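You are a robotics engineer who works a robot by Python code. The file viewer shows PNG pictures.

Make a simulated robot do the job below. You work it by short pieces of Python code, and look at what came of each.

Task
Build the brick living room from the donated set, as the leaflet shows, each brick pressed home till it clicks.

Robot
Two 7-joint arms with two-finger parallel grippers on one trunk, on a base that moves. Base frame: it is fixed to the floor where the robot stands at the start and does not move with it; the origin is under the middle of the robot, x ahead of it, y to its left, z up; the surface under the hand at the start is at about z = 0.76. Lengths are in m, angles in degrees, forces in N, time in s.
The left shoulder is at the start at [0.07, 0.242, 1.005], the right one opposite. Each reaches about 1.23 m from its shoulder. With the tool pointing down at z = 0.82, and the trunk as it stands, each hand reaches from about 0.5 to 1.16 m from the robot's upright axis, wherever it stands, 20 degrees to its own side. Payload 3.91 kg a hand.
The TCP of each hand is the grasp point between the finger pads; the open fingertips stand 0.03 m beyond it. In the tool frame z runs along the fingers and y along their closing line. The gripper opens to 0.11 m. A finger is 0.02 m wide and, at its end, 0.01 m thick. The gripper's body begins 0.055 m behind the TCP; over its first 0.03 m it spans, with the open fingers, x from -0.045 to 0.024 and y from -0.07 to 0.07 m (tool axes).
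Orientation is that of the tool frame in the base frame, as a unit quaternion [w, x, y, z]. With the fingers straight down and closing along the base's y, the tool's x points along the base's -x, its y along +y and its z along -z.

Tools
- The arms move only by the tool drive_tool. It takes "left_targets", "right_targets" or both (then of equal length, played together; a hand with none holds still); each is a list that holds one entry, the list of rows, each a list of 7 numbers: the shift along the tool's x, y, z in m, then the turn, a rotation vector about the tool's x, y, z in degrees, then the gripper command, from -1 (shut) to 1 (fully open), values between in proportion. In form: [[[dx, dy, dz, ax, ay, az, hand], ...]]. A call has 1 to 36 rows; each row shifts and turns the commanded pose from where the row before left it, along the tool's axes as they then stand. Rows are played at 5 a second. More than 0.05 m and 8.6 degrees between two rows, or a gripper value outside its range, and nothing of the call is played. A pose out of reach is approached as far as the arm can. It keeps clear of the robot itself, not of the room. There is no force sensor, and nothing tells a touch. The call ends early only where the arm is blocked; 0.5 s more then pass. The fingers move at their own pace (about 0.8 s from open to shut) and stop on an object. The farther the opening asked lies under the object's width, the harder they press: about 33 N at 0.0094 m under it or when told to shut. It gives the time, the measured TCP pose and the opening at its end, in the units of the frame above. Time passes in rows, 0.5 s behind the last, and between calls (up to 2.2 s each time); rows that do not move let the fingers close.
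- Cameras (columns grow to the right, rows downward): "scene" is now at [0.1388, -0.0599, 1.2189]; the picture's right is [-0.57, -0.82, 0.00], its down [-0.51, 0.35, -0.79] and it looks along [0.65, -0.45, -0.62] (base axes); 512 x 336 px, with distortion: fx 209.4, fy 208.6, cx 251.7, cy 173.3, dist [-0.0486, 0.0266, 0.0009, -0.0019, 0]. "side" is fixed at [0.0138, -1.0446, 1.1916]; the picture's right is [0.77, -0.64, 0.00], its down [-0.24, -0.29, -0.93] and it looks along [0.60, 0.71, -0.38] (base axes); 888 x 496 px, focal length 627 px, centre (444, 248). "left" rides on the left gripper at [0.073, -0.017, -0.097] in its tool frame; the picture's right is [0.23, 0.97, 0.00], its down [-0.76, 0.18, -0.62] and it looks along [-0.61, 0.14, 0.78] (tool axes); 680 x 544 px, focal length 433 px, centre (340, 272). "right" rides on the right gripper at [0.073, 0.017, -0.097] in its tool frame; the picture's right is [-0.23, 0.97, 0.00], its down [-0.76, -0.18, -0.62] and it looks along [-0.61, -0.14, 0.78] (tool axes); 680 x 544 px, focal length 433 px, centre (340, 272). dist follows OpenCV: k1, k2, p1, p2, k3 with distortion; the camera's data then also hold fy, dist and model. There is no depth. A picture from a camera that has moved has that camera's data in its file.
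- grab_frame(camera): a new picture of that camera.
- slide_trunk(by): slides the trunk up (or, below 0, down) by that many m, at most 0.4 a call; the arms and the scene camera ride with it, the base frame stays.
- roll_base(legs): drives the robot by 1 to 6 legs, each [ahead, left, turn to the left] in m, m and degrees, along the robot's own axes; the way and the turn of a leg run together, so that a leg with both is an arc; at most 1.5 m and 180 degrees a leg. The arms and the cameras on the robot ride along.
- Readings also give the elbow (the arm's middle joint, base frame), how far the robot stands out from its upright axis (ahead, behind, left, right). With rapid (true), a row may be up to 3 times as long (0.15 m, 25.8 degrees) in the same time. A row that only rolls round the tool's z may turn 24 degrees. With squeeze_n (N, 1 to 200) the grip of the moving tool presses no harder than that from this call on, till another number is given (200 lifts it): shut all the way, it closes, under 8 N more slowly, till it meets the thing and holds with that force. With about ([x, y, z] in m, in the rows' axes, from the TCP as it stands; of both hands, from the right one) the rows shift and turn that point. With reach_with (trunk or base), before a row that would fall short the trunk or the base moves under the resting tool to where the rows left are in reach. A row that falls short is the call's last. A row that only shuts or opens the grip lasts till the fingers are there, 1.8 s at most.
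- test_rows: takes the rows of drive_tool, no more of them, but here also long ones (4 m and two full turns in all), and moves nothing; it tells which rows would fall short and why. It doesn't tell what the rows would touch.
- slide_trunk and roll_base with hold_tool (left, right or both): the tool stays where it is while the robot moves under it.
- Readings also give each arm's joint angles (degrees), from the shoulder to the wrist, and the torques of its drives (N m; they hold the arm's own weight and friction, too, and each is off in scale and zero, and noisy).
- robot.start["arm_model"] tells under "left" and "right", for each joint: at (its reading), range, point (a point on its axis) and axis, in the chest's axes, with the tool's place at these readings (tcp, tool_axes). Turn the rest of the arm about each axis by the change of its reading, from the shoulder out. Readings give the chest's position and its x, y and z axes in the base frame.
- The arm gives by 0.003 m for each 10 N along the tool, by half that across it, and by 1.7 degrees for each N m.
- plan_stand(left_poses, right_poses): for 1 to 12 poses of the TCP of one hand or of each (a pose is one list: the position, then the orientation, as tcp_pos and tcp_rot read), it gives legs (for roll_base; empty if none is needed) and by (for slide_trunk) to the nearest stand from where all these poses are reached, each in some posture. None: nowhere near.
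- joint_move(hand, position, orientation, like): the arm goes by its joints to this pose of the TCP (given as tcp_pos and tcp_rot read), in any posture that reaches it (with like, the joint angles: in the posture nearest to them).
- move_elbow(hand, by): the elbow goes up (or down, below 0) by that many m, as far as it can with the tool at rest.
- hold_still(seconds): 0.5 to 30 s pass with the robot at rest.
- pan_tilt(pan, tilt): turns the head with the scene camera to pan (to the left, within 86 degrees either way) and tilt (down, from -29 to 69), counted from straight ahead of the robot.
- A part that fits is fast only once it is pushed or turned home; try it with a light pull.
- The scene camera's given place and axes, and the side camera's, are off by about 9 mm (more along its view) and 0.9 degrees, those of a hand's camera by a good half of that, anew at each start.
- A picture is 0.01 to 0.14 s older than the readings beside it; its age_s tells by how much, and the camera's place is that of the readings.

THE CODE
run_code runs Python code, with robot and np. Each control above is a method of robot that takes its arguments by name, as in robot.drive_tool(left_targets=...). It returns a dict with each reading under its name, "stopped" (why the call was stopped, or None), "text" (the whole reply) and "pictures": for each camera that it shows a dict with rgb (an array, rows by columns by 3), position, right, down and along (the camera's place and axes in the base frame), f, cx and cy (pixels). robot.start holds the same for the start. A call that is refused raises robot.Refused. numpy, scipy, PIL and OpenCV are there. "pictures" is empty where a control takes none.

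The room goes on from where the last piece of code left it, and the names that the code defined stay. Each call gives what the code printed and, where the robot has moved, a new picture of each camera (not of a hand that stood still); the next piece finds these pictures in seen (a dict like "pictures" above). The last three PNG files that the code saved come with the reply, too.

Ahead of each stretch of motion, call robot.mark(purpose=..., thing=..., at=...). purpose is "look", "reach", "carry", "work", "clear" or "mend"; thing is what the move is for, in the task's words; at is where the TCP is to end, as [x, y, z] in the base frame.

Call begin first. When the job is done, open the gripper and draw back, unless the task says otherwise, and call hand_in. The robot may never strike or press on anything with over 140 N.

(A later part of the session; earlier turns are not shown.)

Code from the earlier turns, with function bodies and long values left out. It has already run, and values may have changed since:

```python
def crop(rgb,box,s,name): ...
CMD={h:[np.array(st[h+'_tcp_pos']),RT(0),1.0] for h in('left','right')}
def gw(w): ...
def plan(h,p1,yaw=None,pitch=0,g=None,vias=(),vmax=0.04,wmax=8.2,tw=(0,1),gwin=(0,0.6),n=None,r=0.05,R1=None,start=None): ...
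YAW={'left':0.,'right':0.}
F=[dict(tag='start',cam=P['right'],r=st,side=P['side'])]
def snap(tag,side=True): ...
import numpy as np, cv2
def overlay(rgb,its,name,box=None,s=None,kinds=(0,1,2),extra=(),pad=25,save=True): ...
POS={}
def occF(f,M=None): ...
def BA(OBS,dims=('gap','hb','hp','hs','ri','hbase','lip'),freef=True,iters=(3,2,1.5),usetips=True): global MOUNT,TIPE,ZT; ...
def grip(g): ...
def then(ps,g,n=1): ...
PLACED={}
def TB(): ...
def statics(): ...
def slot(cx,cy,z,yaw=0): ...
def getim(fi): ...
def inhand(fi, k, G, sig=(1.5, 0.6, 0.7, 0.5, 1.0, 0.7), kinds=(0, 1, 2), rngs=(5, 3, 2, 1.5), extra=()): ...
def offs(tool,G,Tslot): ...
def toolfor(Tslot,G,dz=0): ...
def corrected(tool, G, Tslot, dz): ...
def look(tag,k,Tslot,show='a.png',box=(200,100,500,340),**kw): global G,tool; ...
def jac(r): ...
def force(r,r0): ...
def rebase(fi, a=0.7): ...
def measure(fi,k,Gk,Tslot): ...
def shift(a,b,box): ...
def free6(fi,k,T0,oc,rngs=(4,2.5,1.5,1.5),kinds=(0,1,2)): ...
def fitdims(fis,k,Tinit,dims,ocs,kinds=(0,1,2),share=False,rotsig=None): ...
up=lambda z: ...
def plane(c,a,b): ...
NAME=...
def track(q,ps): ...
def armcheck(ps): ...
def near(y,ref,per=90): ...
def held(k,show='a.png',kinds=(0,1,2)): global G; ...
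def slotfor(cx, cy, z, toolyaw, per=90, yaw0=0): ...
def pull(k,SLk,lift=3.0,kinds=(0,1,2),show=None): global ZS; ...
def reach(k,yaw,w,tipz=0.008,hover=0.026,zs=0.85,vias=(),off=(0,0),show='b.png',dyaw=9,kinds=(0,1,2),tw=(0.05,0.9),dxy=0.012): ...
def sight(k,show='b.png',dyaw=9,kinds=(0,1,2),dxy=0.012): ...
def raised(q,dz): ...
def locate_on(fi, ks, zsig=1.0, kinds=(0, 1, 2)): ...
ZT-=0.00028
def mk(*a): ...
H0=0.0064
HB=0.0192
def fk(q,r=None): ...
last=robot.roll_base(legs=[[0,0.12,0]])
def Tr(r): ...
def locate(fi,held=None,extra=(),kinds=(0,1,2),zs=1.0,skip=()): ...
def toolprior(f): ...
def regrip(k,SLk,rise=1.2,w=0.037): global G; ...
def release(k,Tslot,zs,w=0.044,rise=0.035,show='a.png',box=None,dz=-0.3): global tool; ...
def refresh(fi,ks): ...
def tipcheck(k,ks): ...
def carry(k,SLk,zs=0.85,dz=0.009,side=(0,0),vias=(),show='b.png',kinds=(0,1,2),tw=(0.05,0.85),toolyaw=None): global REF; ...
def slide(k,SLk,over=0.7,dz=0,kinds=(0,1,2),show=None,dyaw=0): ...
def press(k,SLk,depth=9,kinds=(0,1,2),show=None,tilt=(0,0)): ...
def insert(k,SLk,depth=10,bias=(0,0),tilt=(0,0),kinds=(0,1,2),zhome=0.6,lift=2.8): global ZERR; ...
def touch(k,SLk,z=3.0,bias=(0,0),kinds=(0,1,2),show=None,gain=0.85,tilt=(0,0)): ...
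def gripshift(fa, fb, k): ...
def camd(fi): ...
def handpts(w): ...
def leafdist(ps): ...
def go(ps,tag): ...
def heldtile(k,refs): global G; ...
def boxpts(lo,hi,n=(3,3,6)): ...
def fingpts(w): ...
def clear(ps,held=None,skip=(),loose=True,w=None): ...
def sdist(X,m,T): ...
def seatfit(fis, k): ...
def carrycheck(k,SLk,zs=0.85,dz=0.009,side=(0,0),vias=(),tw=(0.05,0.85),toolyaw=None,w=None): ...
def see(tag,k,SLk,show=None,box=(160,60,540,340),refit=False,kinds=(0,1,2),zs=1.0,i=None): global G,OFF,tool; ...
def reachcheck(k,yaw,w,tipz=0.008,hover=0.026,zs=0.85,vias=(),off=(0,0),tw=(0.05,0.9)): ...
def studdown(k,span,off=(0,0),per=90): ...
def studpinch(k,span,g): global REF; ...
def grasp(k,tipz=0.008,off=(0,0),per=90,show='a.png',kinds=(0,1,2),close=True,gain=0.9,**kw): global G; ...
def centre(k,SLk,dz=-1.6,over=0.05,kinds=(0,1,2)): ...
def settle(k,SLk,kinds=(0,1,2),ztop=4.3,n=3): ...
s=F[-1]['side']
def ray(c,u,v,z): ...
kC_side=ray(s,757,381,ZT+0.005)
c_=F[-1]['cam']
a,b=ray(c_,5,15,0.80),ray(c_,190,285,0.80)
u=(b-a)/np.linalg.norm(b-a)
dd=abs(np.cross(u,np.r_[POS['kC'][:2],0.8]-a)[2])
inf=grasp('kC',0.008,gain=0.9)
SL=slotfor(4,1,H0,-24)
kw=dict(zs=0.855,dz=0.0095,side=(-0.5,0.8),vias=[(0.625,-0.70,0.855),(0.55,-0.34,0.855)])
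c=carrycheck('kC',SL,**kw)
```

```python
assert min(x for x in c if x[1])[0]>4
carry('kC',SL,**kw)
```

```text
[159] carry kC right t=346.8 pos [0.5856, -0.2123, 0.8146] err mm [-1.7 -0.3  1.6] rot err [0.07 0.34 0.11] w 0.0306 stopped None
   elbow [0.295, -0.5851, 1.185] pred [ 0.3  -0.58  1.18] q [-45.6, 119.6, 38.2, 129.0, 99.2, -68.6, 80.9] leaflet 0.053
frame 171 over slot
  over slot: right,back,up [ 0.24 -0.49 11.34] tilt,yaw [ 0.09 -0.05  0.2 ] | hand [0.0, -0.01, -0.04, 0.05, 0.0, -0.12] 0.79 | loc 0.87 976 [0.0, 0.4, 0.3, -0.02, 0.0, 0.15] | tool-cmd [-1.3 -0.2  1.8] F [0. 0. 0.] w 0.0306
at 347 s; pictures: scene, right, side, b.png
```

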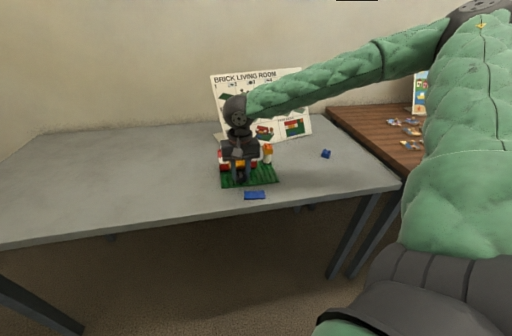

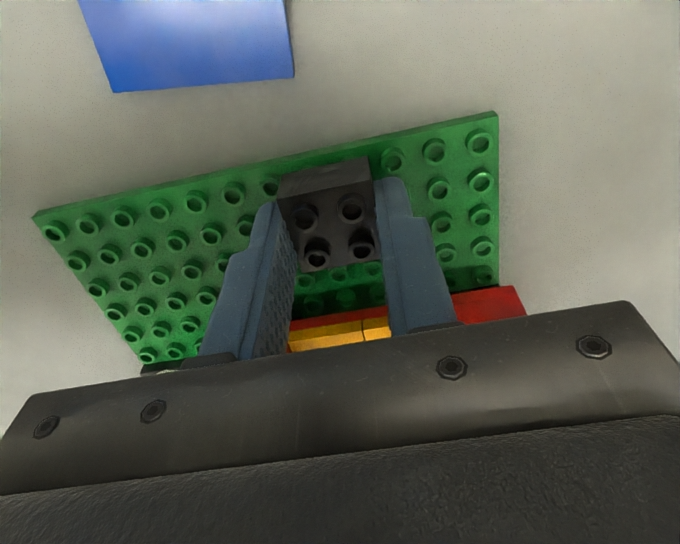

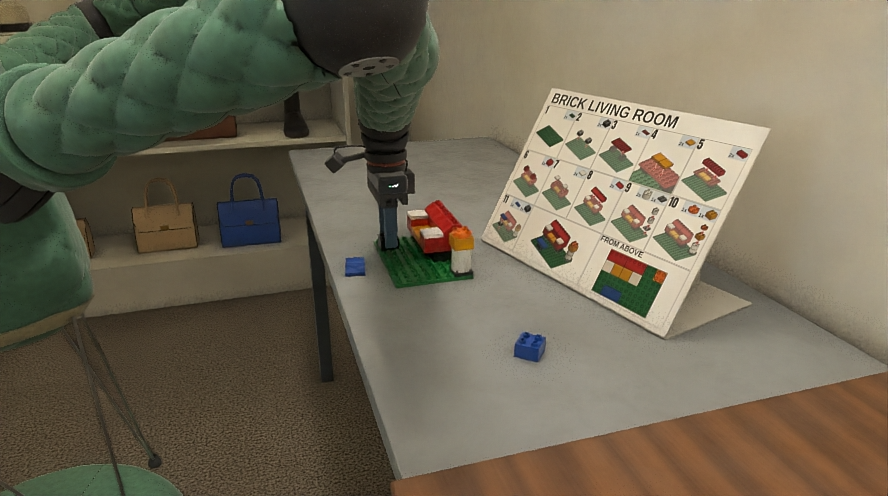

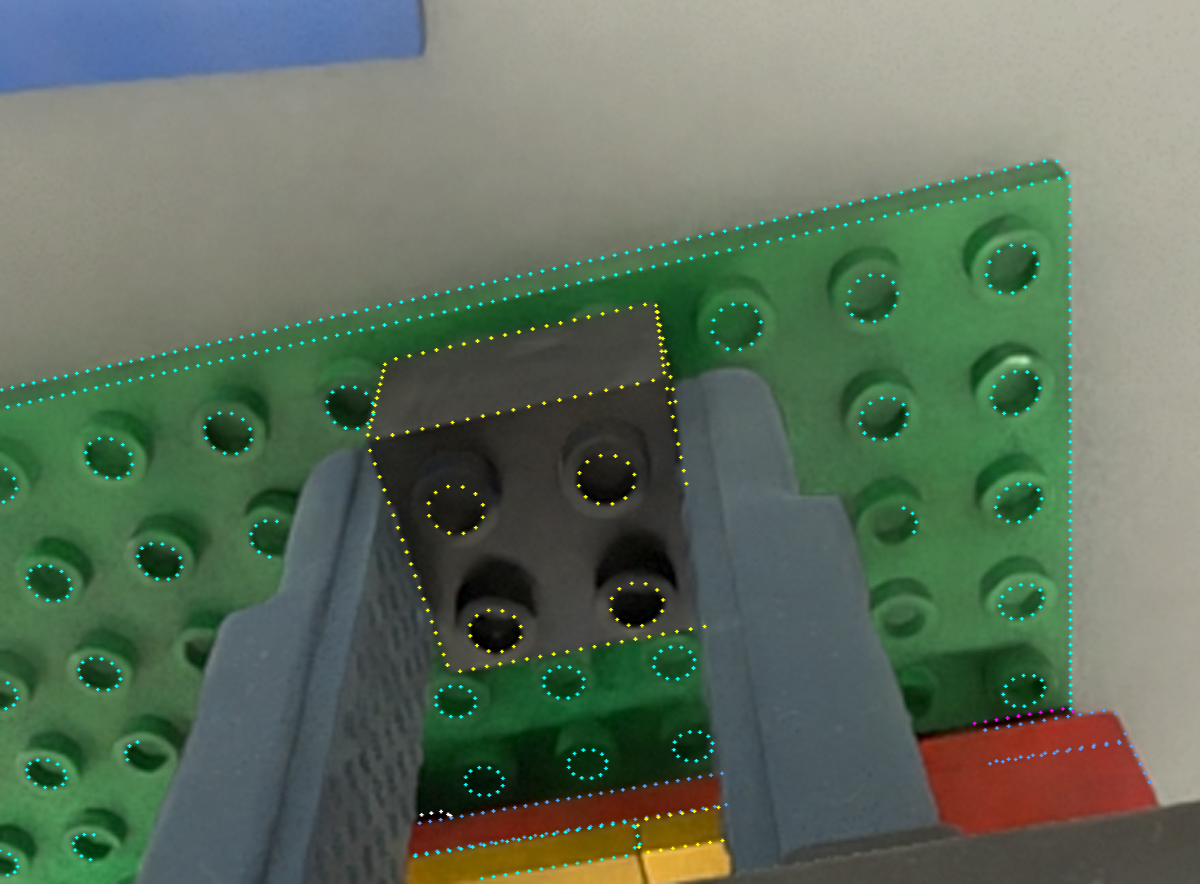

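```python
S=np.mean([F[i]['side']['rgb'].astype(float) for i in range(len(F)) if 'side' in F[i] and i>=110 and F[i]['tag'].startswith('released')],0).astype(np.uint8)
crop(S,(580,235,680,330),9,'a.png')
crop(F[121]['cam']['rgb'][::-1,::-1].copy(),(470,200,640,380),6,'b.png')
```

```text
at 347 s; pictures: a.png, b.png
```

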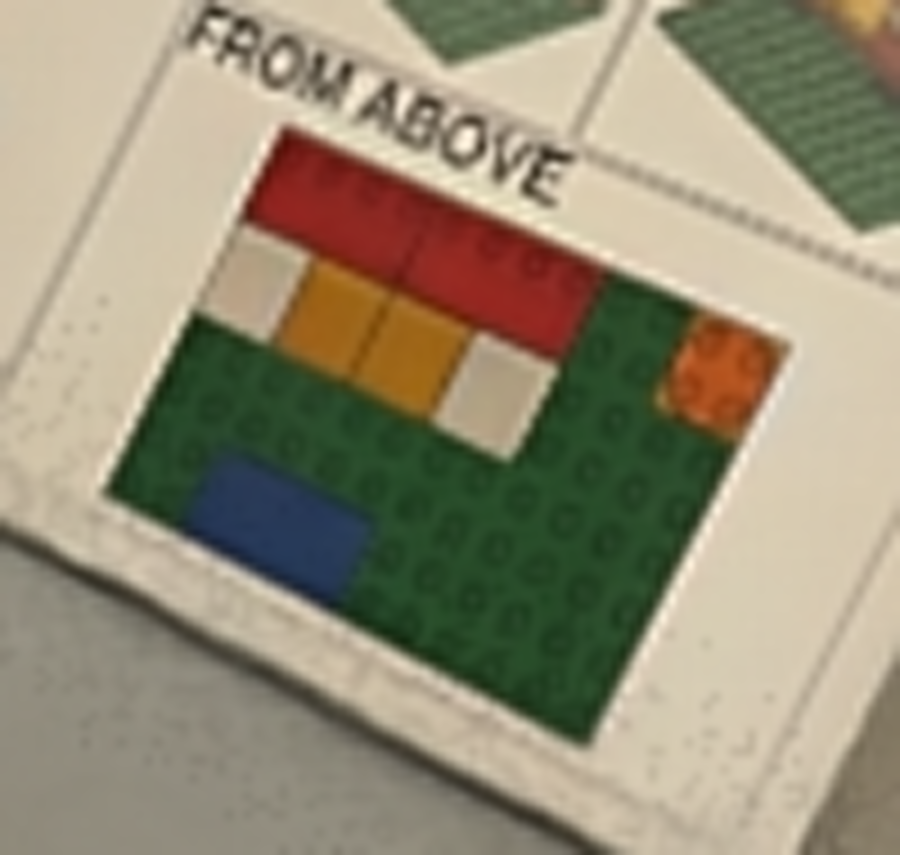

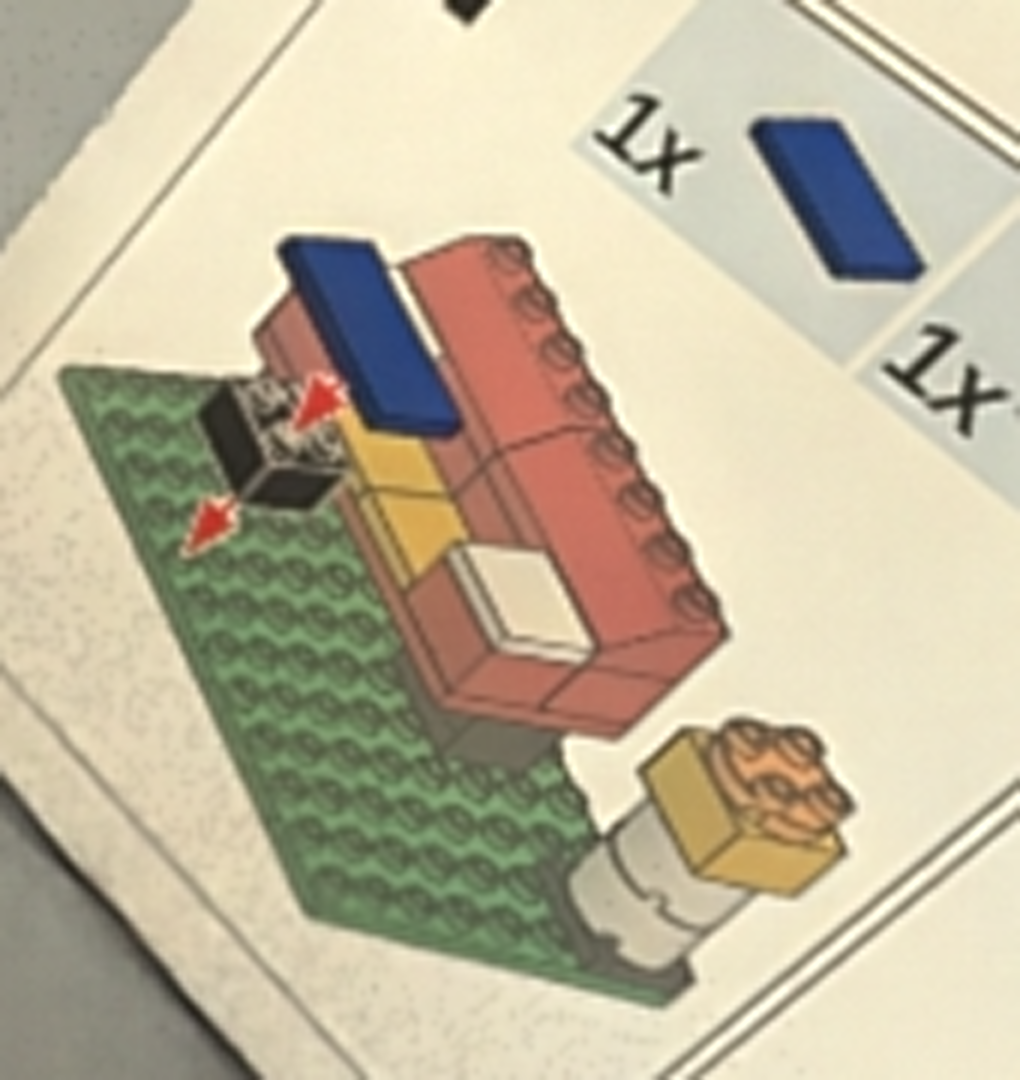

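```python
ok=insert('kC',SL,depth=10.5,lift=2.2,bias=(-0.15,0.1));print(ok)
crop(F[-1]['cam']['rgb'],(220,100,520,310),4,'a.png')
```

```text
frame 172 touch
  touch: right,back,up [-0.08  0.01  3.41] tilt,yaw [ 0.09  0.04 -0.07] | hand [0.05, 0.05, -0.13, -0.01, -0.07, -0.02] 0.79 | loc 0.89 859 [0.5, -0.6, -0.2, 0.03, -0.0, 0.18] | tool-cmd [-1.5 -0.4  2.2] F [-0.1  0.8 -1. ] w 0.0306
frame 173 press
  press: right,back,up [-0.13  0.06 -0.13] tilt,yaw [ 0.12  0.09 -0.09] | hand [0.02, -0.04, -0.04, 0.01, 0.01, -0.22] 0.85 | loc 0.88 826 [0.0, 0.5, -0.2, 0.04, 0.06, 0.15] | tool-cmd [-1.4 -0.4 10.9] F [  0.3   2.8 -24.2] w 0.0306
frame 174 pull
  pull: right,back,up [-0.1   0.07  0.2 ] tilt,yaw [ 1.24  0.09 -0.1 ] | hand [0.11, 0.01, -0.14, 0.01, -0.03, -0.1] 0.82 | loc 0.88 825 [-1.4, -0.1, -3.1, -0.49, -1.11, 0.12] | tool-cmd [-2.1 -0.1 -1.6] F [-0.3  0.4  2.6] w 0.0306
  hand rose 3.5 brick left its seat by 0.33 HOLDS
True
at 351 s; pictures: scene, right, side, a.png
```

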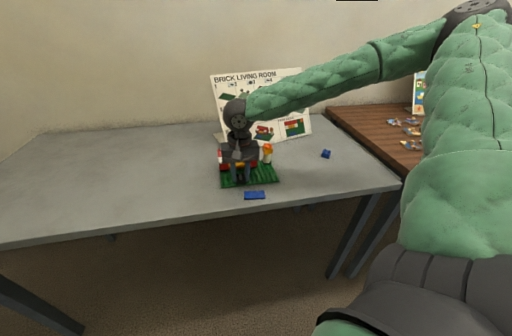

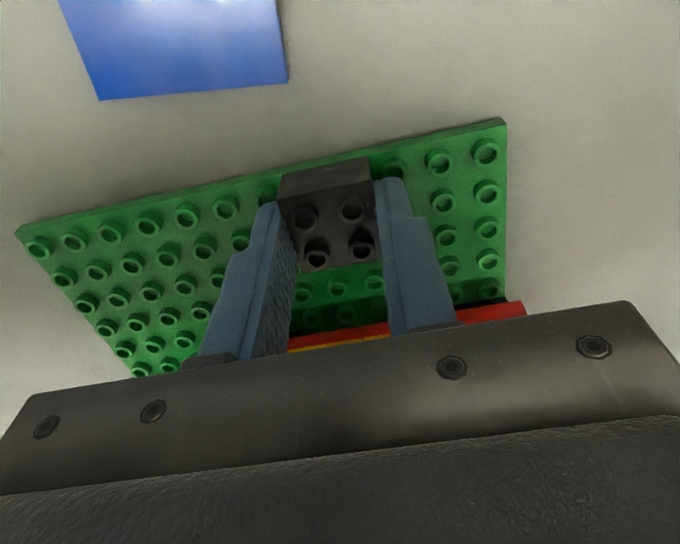

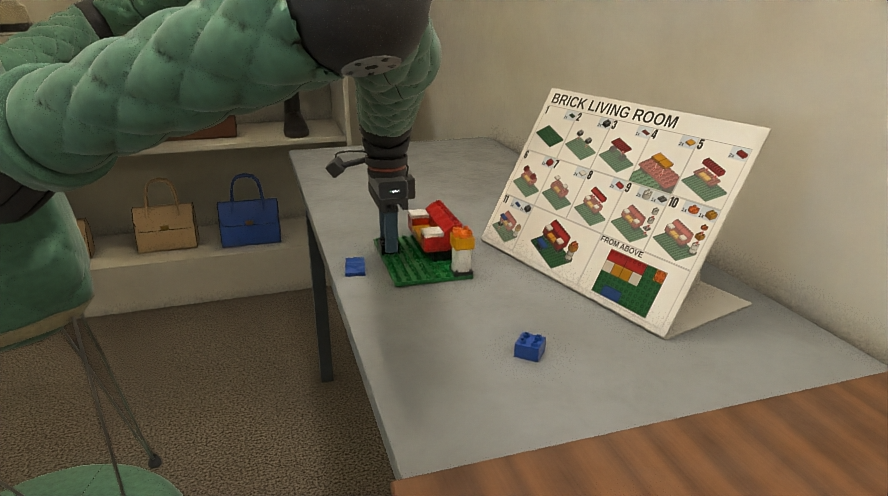

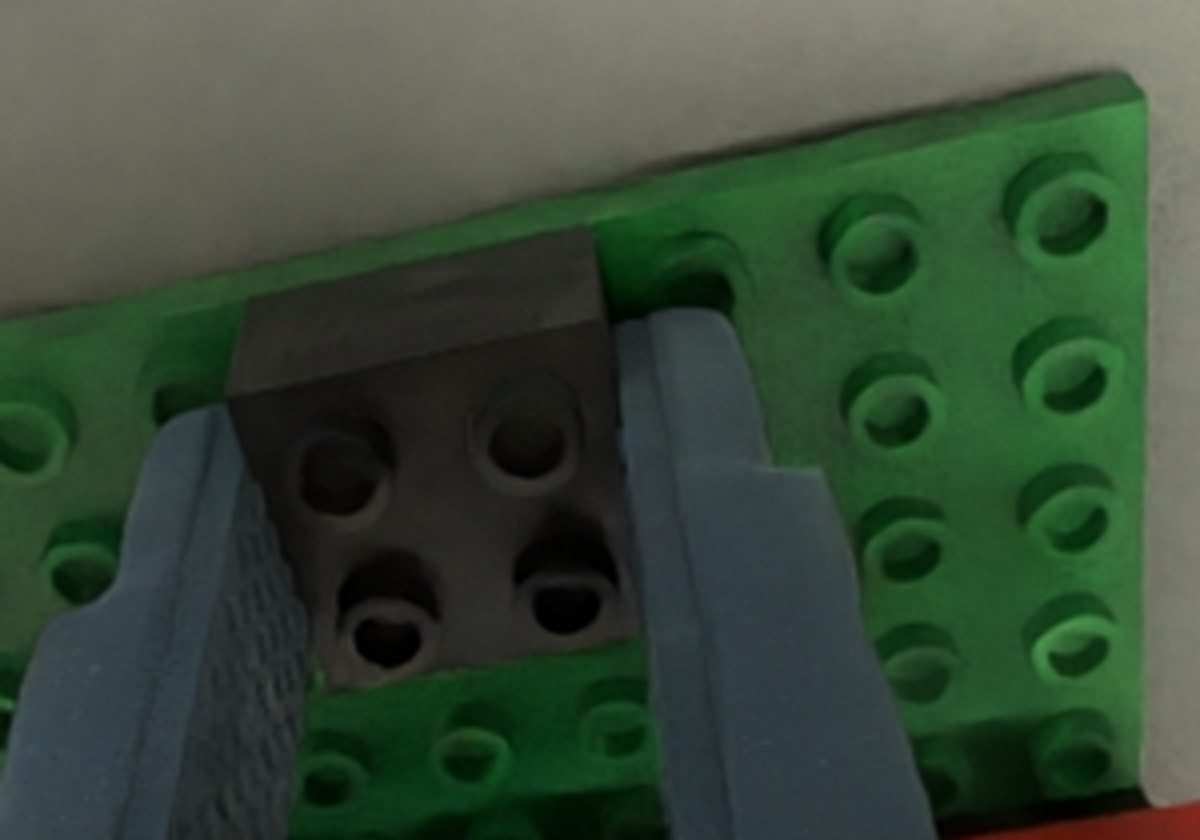

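```python
release('kC',SL,ZS,w=0.042,rise=0.028,box=(60,0,560,340))
refresh(len(F)-1,[])
c=reachcheck('bt',-32.7,0.078,tipz=0.002,hover=0.024,zs=0.835)
assert min(x for x in c if x[1])[0]>5
reach('bt',-32.7,0.078,tipz=0.002,hover=0.024,zs=0.835)
locate_on(len(F)-1,['bt']);print(POS['bt'])
```

```text
frame 175 released kC
  loc {'med': 0.23, 'inl': 0.87, 'n': 1313, 'dpri': [-0.5, 0.9, -0.1, -0.05, -0.01, 0.33]}
  base [   0.6166   -0.2614 -114.1877]
  placed kC off its seat [-0.5   0.08  0.63 -0.36] {'med': 0.36, 'inl': 0.81, 'n': 195}
2 [(16.9, 'kC'), (18.5, 'kC')] every row is in reach 0.205 [0.2   0.221]
[164] hover bt right t=354.1 pos [0.5112, -0.2164, 0.8157] err mm [-0.7 -0.   0.5] rot err [ 0.22 -0.06  0.18] w 0.0783 stopped None
   elbow [0.2397, -0.6151, 1.1605] pred [ 0.24 -0.61  1.16] q [-40.6, 112.8, 35.1, 138.1, 95.6, -71.8, 93.9] leaflet 0.2
frame 176 hover bt
   bt [ 0.5133 -0.216  57.6284] moved [1.4 0.4 0.4] {'med': 0.33, 'inl': 0.91, 'n': 163}
  height check [ 1.05 -0.18 -0.21] {'med': 0.14, 'inl': 0.98, 'n': 163} fingertips above table 27.47
[ 0.5136 -0.2164 57.7665]
at 354 s; pictures: scene, right, side, a.png, b.png
```

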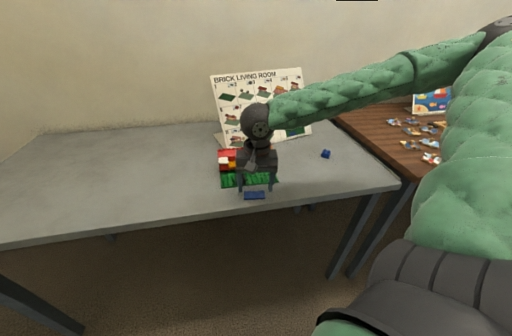

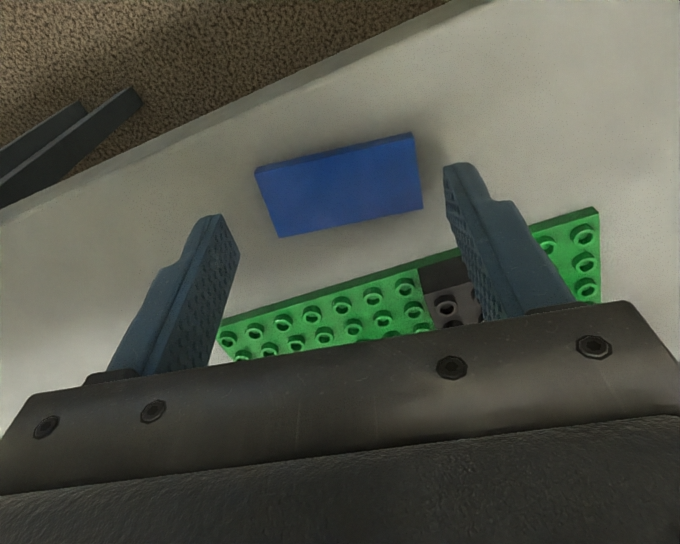

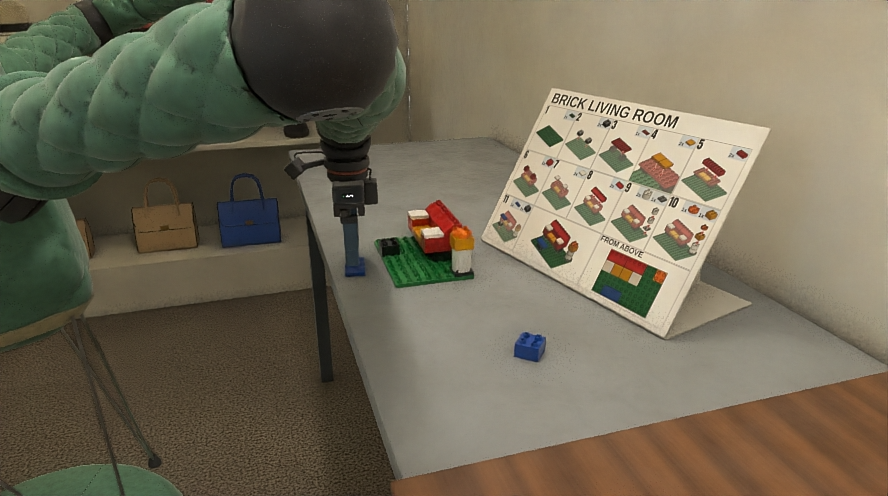

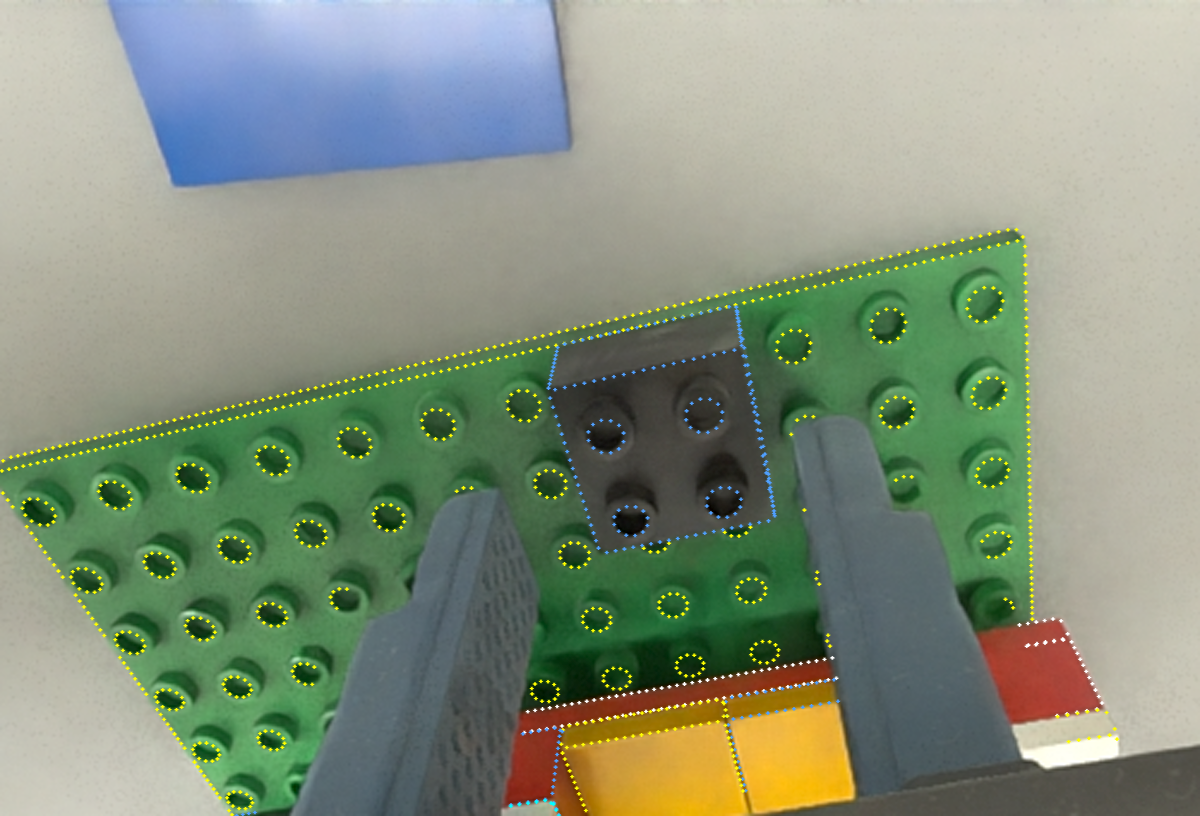

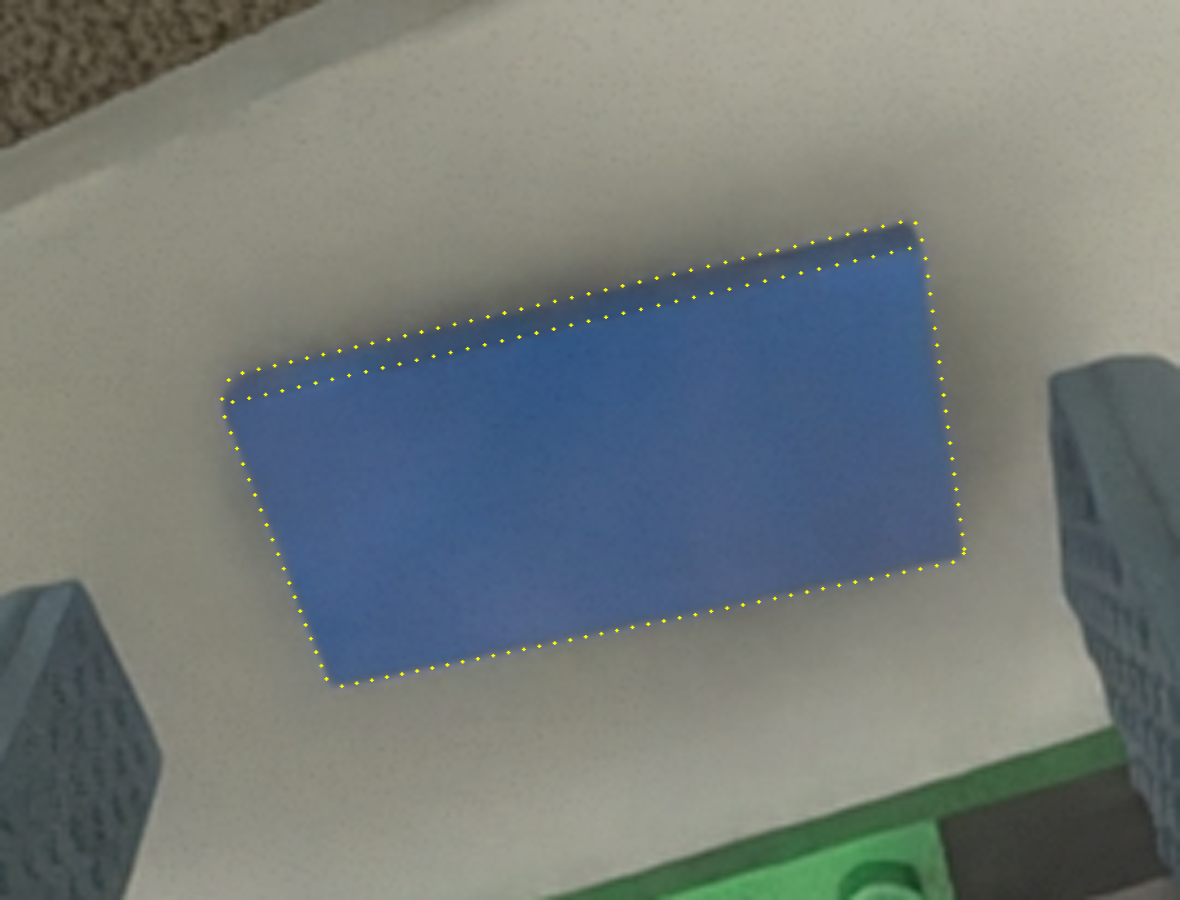

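```python
inf=grasp('bt',0.0018,gain=0.9,per=90)
SL=slotfor(4,1,H0+HB,-24,per=180)
kw=dict(zs=0.845,dz=0.0095,side=(-0.5,0.6))
c=carrycheck('bt',SL,**kw);print(np.round(SL,3))
assert min(x for x in c if x[1])[0]>4 and inf['inl']>0.6 and abs(last['right_gripper_width']-0.0625)<0.003
carry('bt',SL,**kw)
```

```text
[165] grasp bt right t=356.3 pos [0.5111, -0.216, 0.7927] err mm [-3.6 -0.2  2.6] rot err [ 0.28  0.16 -0.18] w 0.0628 stopped None
frame 177 grasp bt
  on table [ 0.5118 -0.2166 57.9067] [-0.35  0.   33.32] {'med': 0.2, 'inl': 0.94, 'n': 163}
  inhand [-0.41 -0.02 33.42] rot 90.26 {'med': 0.19, 'inl': 0.93, 'n': 163, 'd': [-0.05, -0.02, 0.1, -0.01, -0.02, -0.0]}
8 [ 0.5863 -0.2122  0.8278] -24.5 [(28.4, 'base'), (24.3, 'kC'), (23.1, 'kC'), (12.2, 'kC'), (9.7, 'kC'), (7.7, 'kC'), (6.2, 'kC'), (5.2, 'kC')]
[[-1.    -0.     0.    -0.032]
 [ 0.    -1.     0.    -0.048]
 [ 0.     0.     1.     0.026]
 [ 0.     0.     0.     1.   ]]
[166] carry bt right t=358.2 pos [0.5842, -0.2125, 0.8303] err mm [-2.1 -0.3  2.5] rot err [ 0.16  0.2  -0.26] w 0.0628 stopped None
   elbow [0.2867, -0.5865, 1.1905] pred [ 0.29 -0.58  1.19] q [-44.2, 119.4, 38.4, 129.1, 100.6, -69.6, 81.4] leaflet 0.166
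frame 178 over slot
  over slot: right,back,up [ 0.95 -1.19 11.35] tilt,yaw [-0.1  -0.11 -0.24] | hand [0.11, 0.13, -0.31, 0.01, -0.25, 0.07] 0.91 | loc 0.85 1068 [-0.1, -0.3, -0.2, 0.01, 0.1, -0.07] | tool-cmd [-2.1 -0.7  1.8] F [0. 0. 0.] w 0.0628
at 358 s; pictures: scene, right, side, a.png, b.png
```

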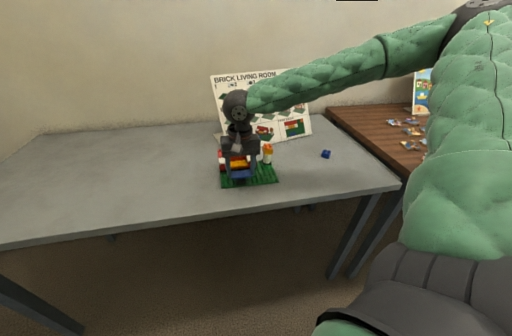

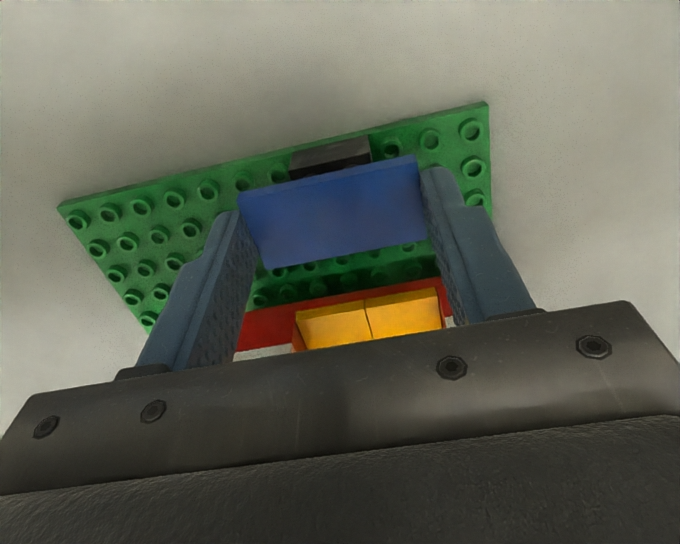

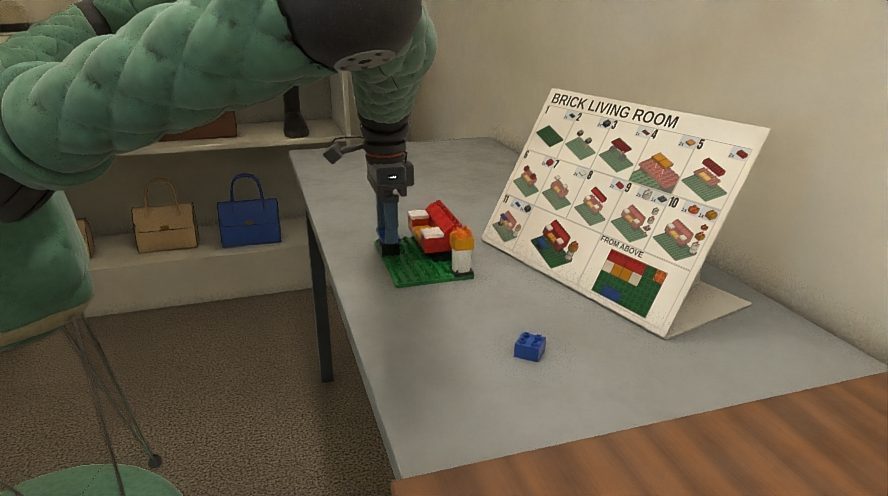

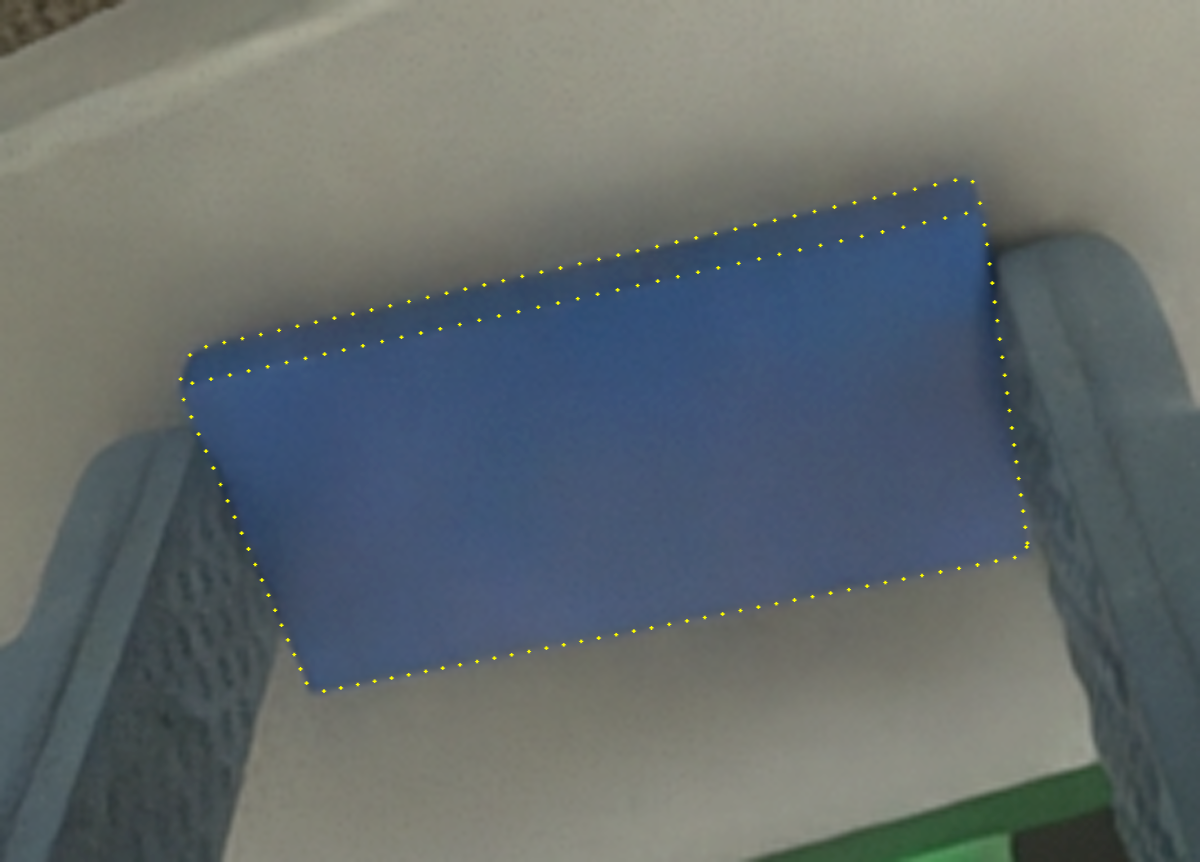

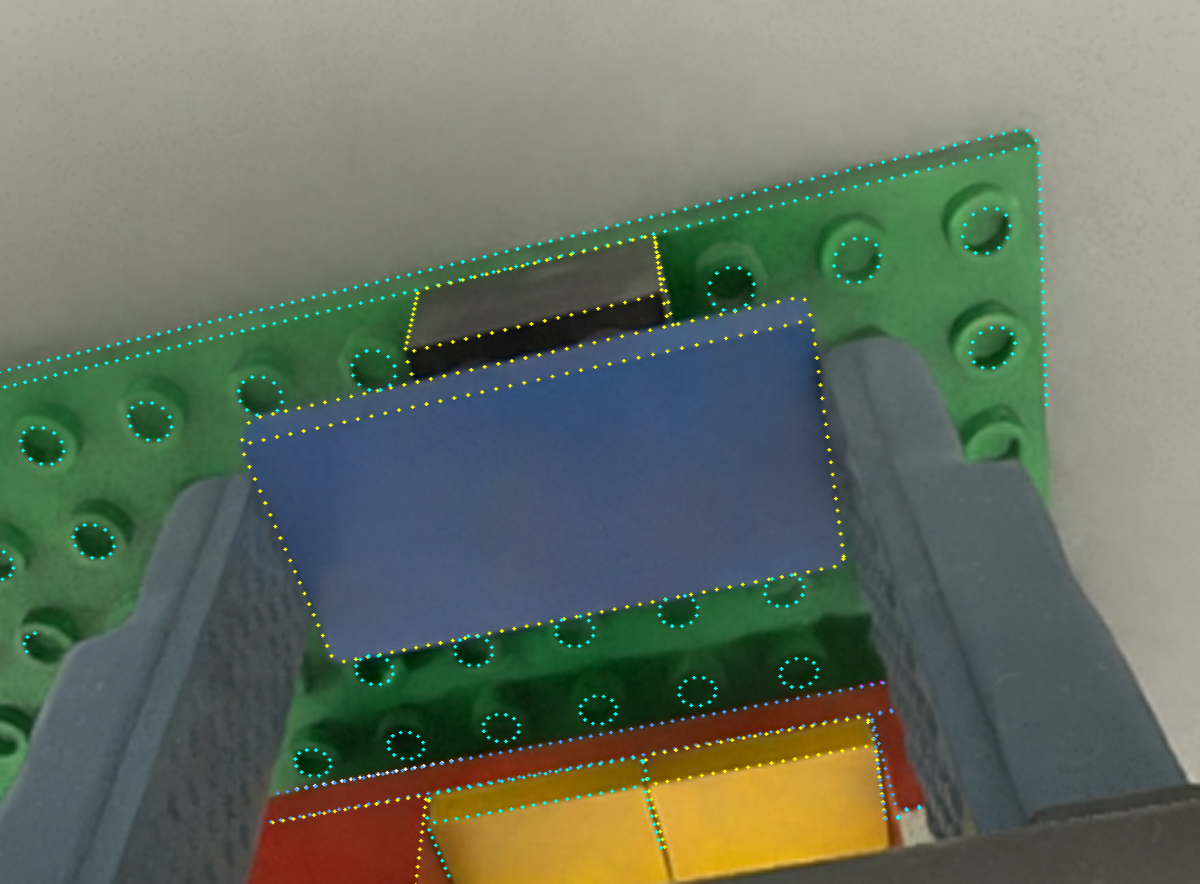

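```python
ok=insert('bt',SL,depth=10.5,lift=1.8,bias=(-0.2,0.25));print(ok)
crop(F[-1]['cam']['rgb'],(200,100,520,310),3.6,'a.png')
```

```text
frame 179 touch
  touch: right,back,up [ 0.05 -0.29  3.7 ] tilt,yaw [ 0.21 -0.15 -0.06] | hand [0.05, 0.13, -0.26, 0.01, -0.17, 0.07] 0.9 | loc 0.84 1032 [-0.4, 1.4, -0.2, -0.07, 0.09, -0.26] | tool-cmd [-2.5 -0.4  2.6] F [ 0.5 -0.8 -2.1] w 0.0628
frame 180 press
  press: right,back,up [-0.05  0.08 -0.45] tilt,yaw [ 0.59 -0.26  0.05] | hand [-0.06, 0.09, -0.39, 0.02, -0.0, 0.23] 0.91 | loc 0.85 1016 [-0.8, 1.4, 0.1, -0.13, -0.14, -0.23] | tool-cmd [-2.3 -0.3 10.5] F [  1.6   6.7 -24. ] w 0.0629
frame 181 pull
  pull: right,back,up [ 0.06  0.07 -0.56] tilt,yaw [ 0.68 -0.32  0.05] | hand [-0.14, 0.09, -0.39, -0.06, -0.3, 0.26] 0.88 | loc 0.79 1015 [-0.9, 0.6, -2.8, -0.47, -0.56, -0.28] | tool-cmd [-2.4 -0.4 -1.6] F [0.8 0.  0.9] w 0.0628
  hand rose 2.6 brick left its seat by -0.11 HOLDS
True
at 362 s; pictures: scene, right, side, a.png
```

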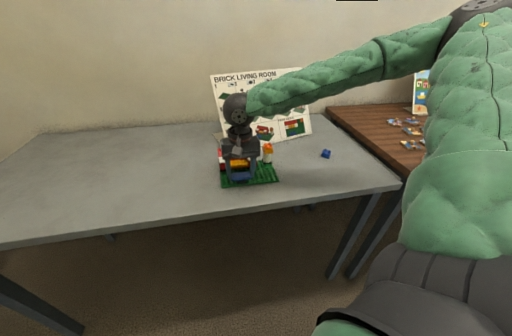

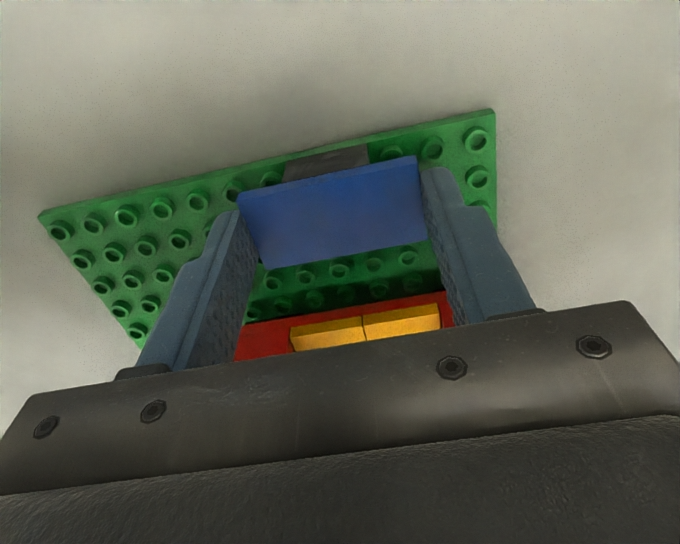

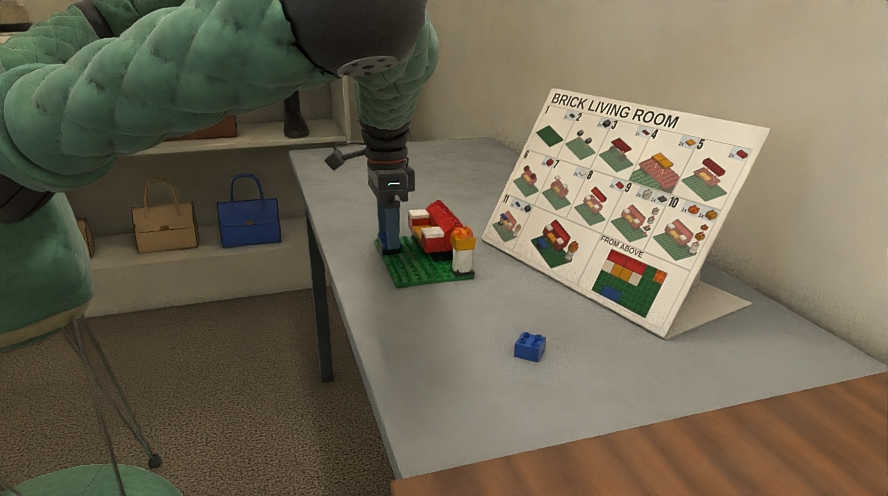

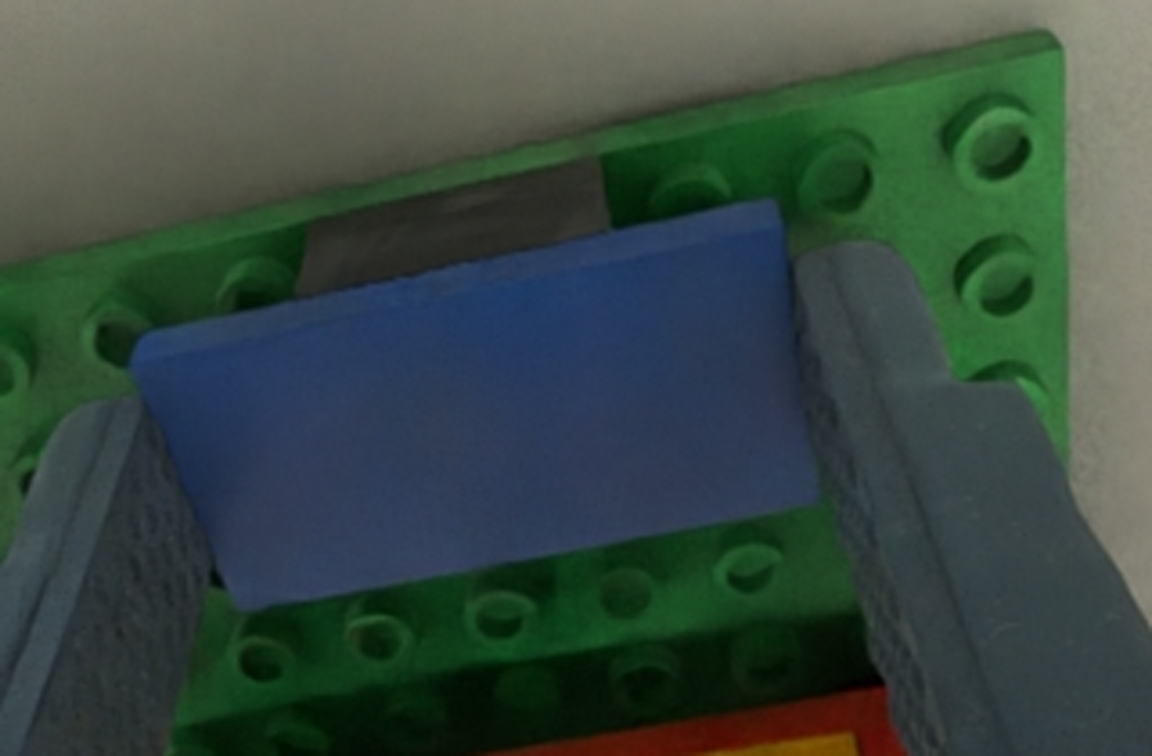

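```python
p0,R,g0=CMD['right'];pd=np.array([p0[0],p0[1],ZS-0.0003]);pe=np.array([0.545,-0.235,0.97])
robot.mark(purpose='clear',thing=NAME['bt'],at=pe.tolist())
ps=[((p0+pd)/2,R,g0),(pd,R,g0),(pd,R,g0),(pd,R,gw(0.078))]
ps+=plan('right',pe,YAW['right'],g=1,vias=[pd+[0,0,0.07]],vmax=0.03,r=0.04,gwin=(0.3,0.9),start=(pd,R,gw(0.078)))
PLACED['bt']=SL;print(clear(ps)[3:])
go(ps,'release bt and draw back')
i=snap('final');tool,info,its=locate(i);print(info)
overlay(F[i]['cam']['rgb'],its,'a.png',box=(160,120,560,380))
crop(F[i]['cam']['rgb'],(160,120,560,380),3,'b.png')
crop(F[i]['side']['rgb'],(350,180,510,300),7,'c.png')
```

```text
[(5.9, 'bt'), (5.9, 'bt'), (11.3, 'bt'), (33.4, 'bt'), (51.3, 'wA'), (73.9, 'wA'), (98.3, 'wA'), (120.8, 'wA'), (135.2, 'wA')]
[170] release bt and draw back right t=365.4 pos [0.5441, -0.2363, 0.9713] err mm [-0.9 -1.3  1.3] rot err [ 0.22 -0.05  0.09] w 0.1087 stopped None
   elbow [0.2084, -0.6133, 1.1956] pred [ 0.21 -0.61  1.19] q [-29.8, 113.0, 42.7, 130.5, 111.6, -84.6, 77.2] leaflet 0.163
frame 182 final
{'med': 0.27, 'inl': 0.82, 'n': 2925, 'dpri': [-1.9, 0.5, -0.9, 0.07, -0.26, -0.06]}
at 365 s; pictures: scene, right, side, a.png, b.png, c.png
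```

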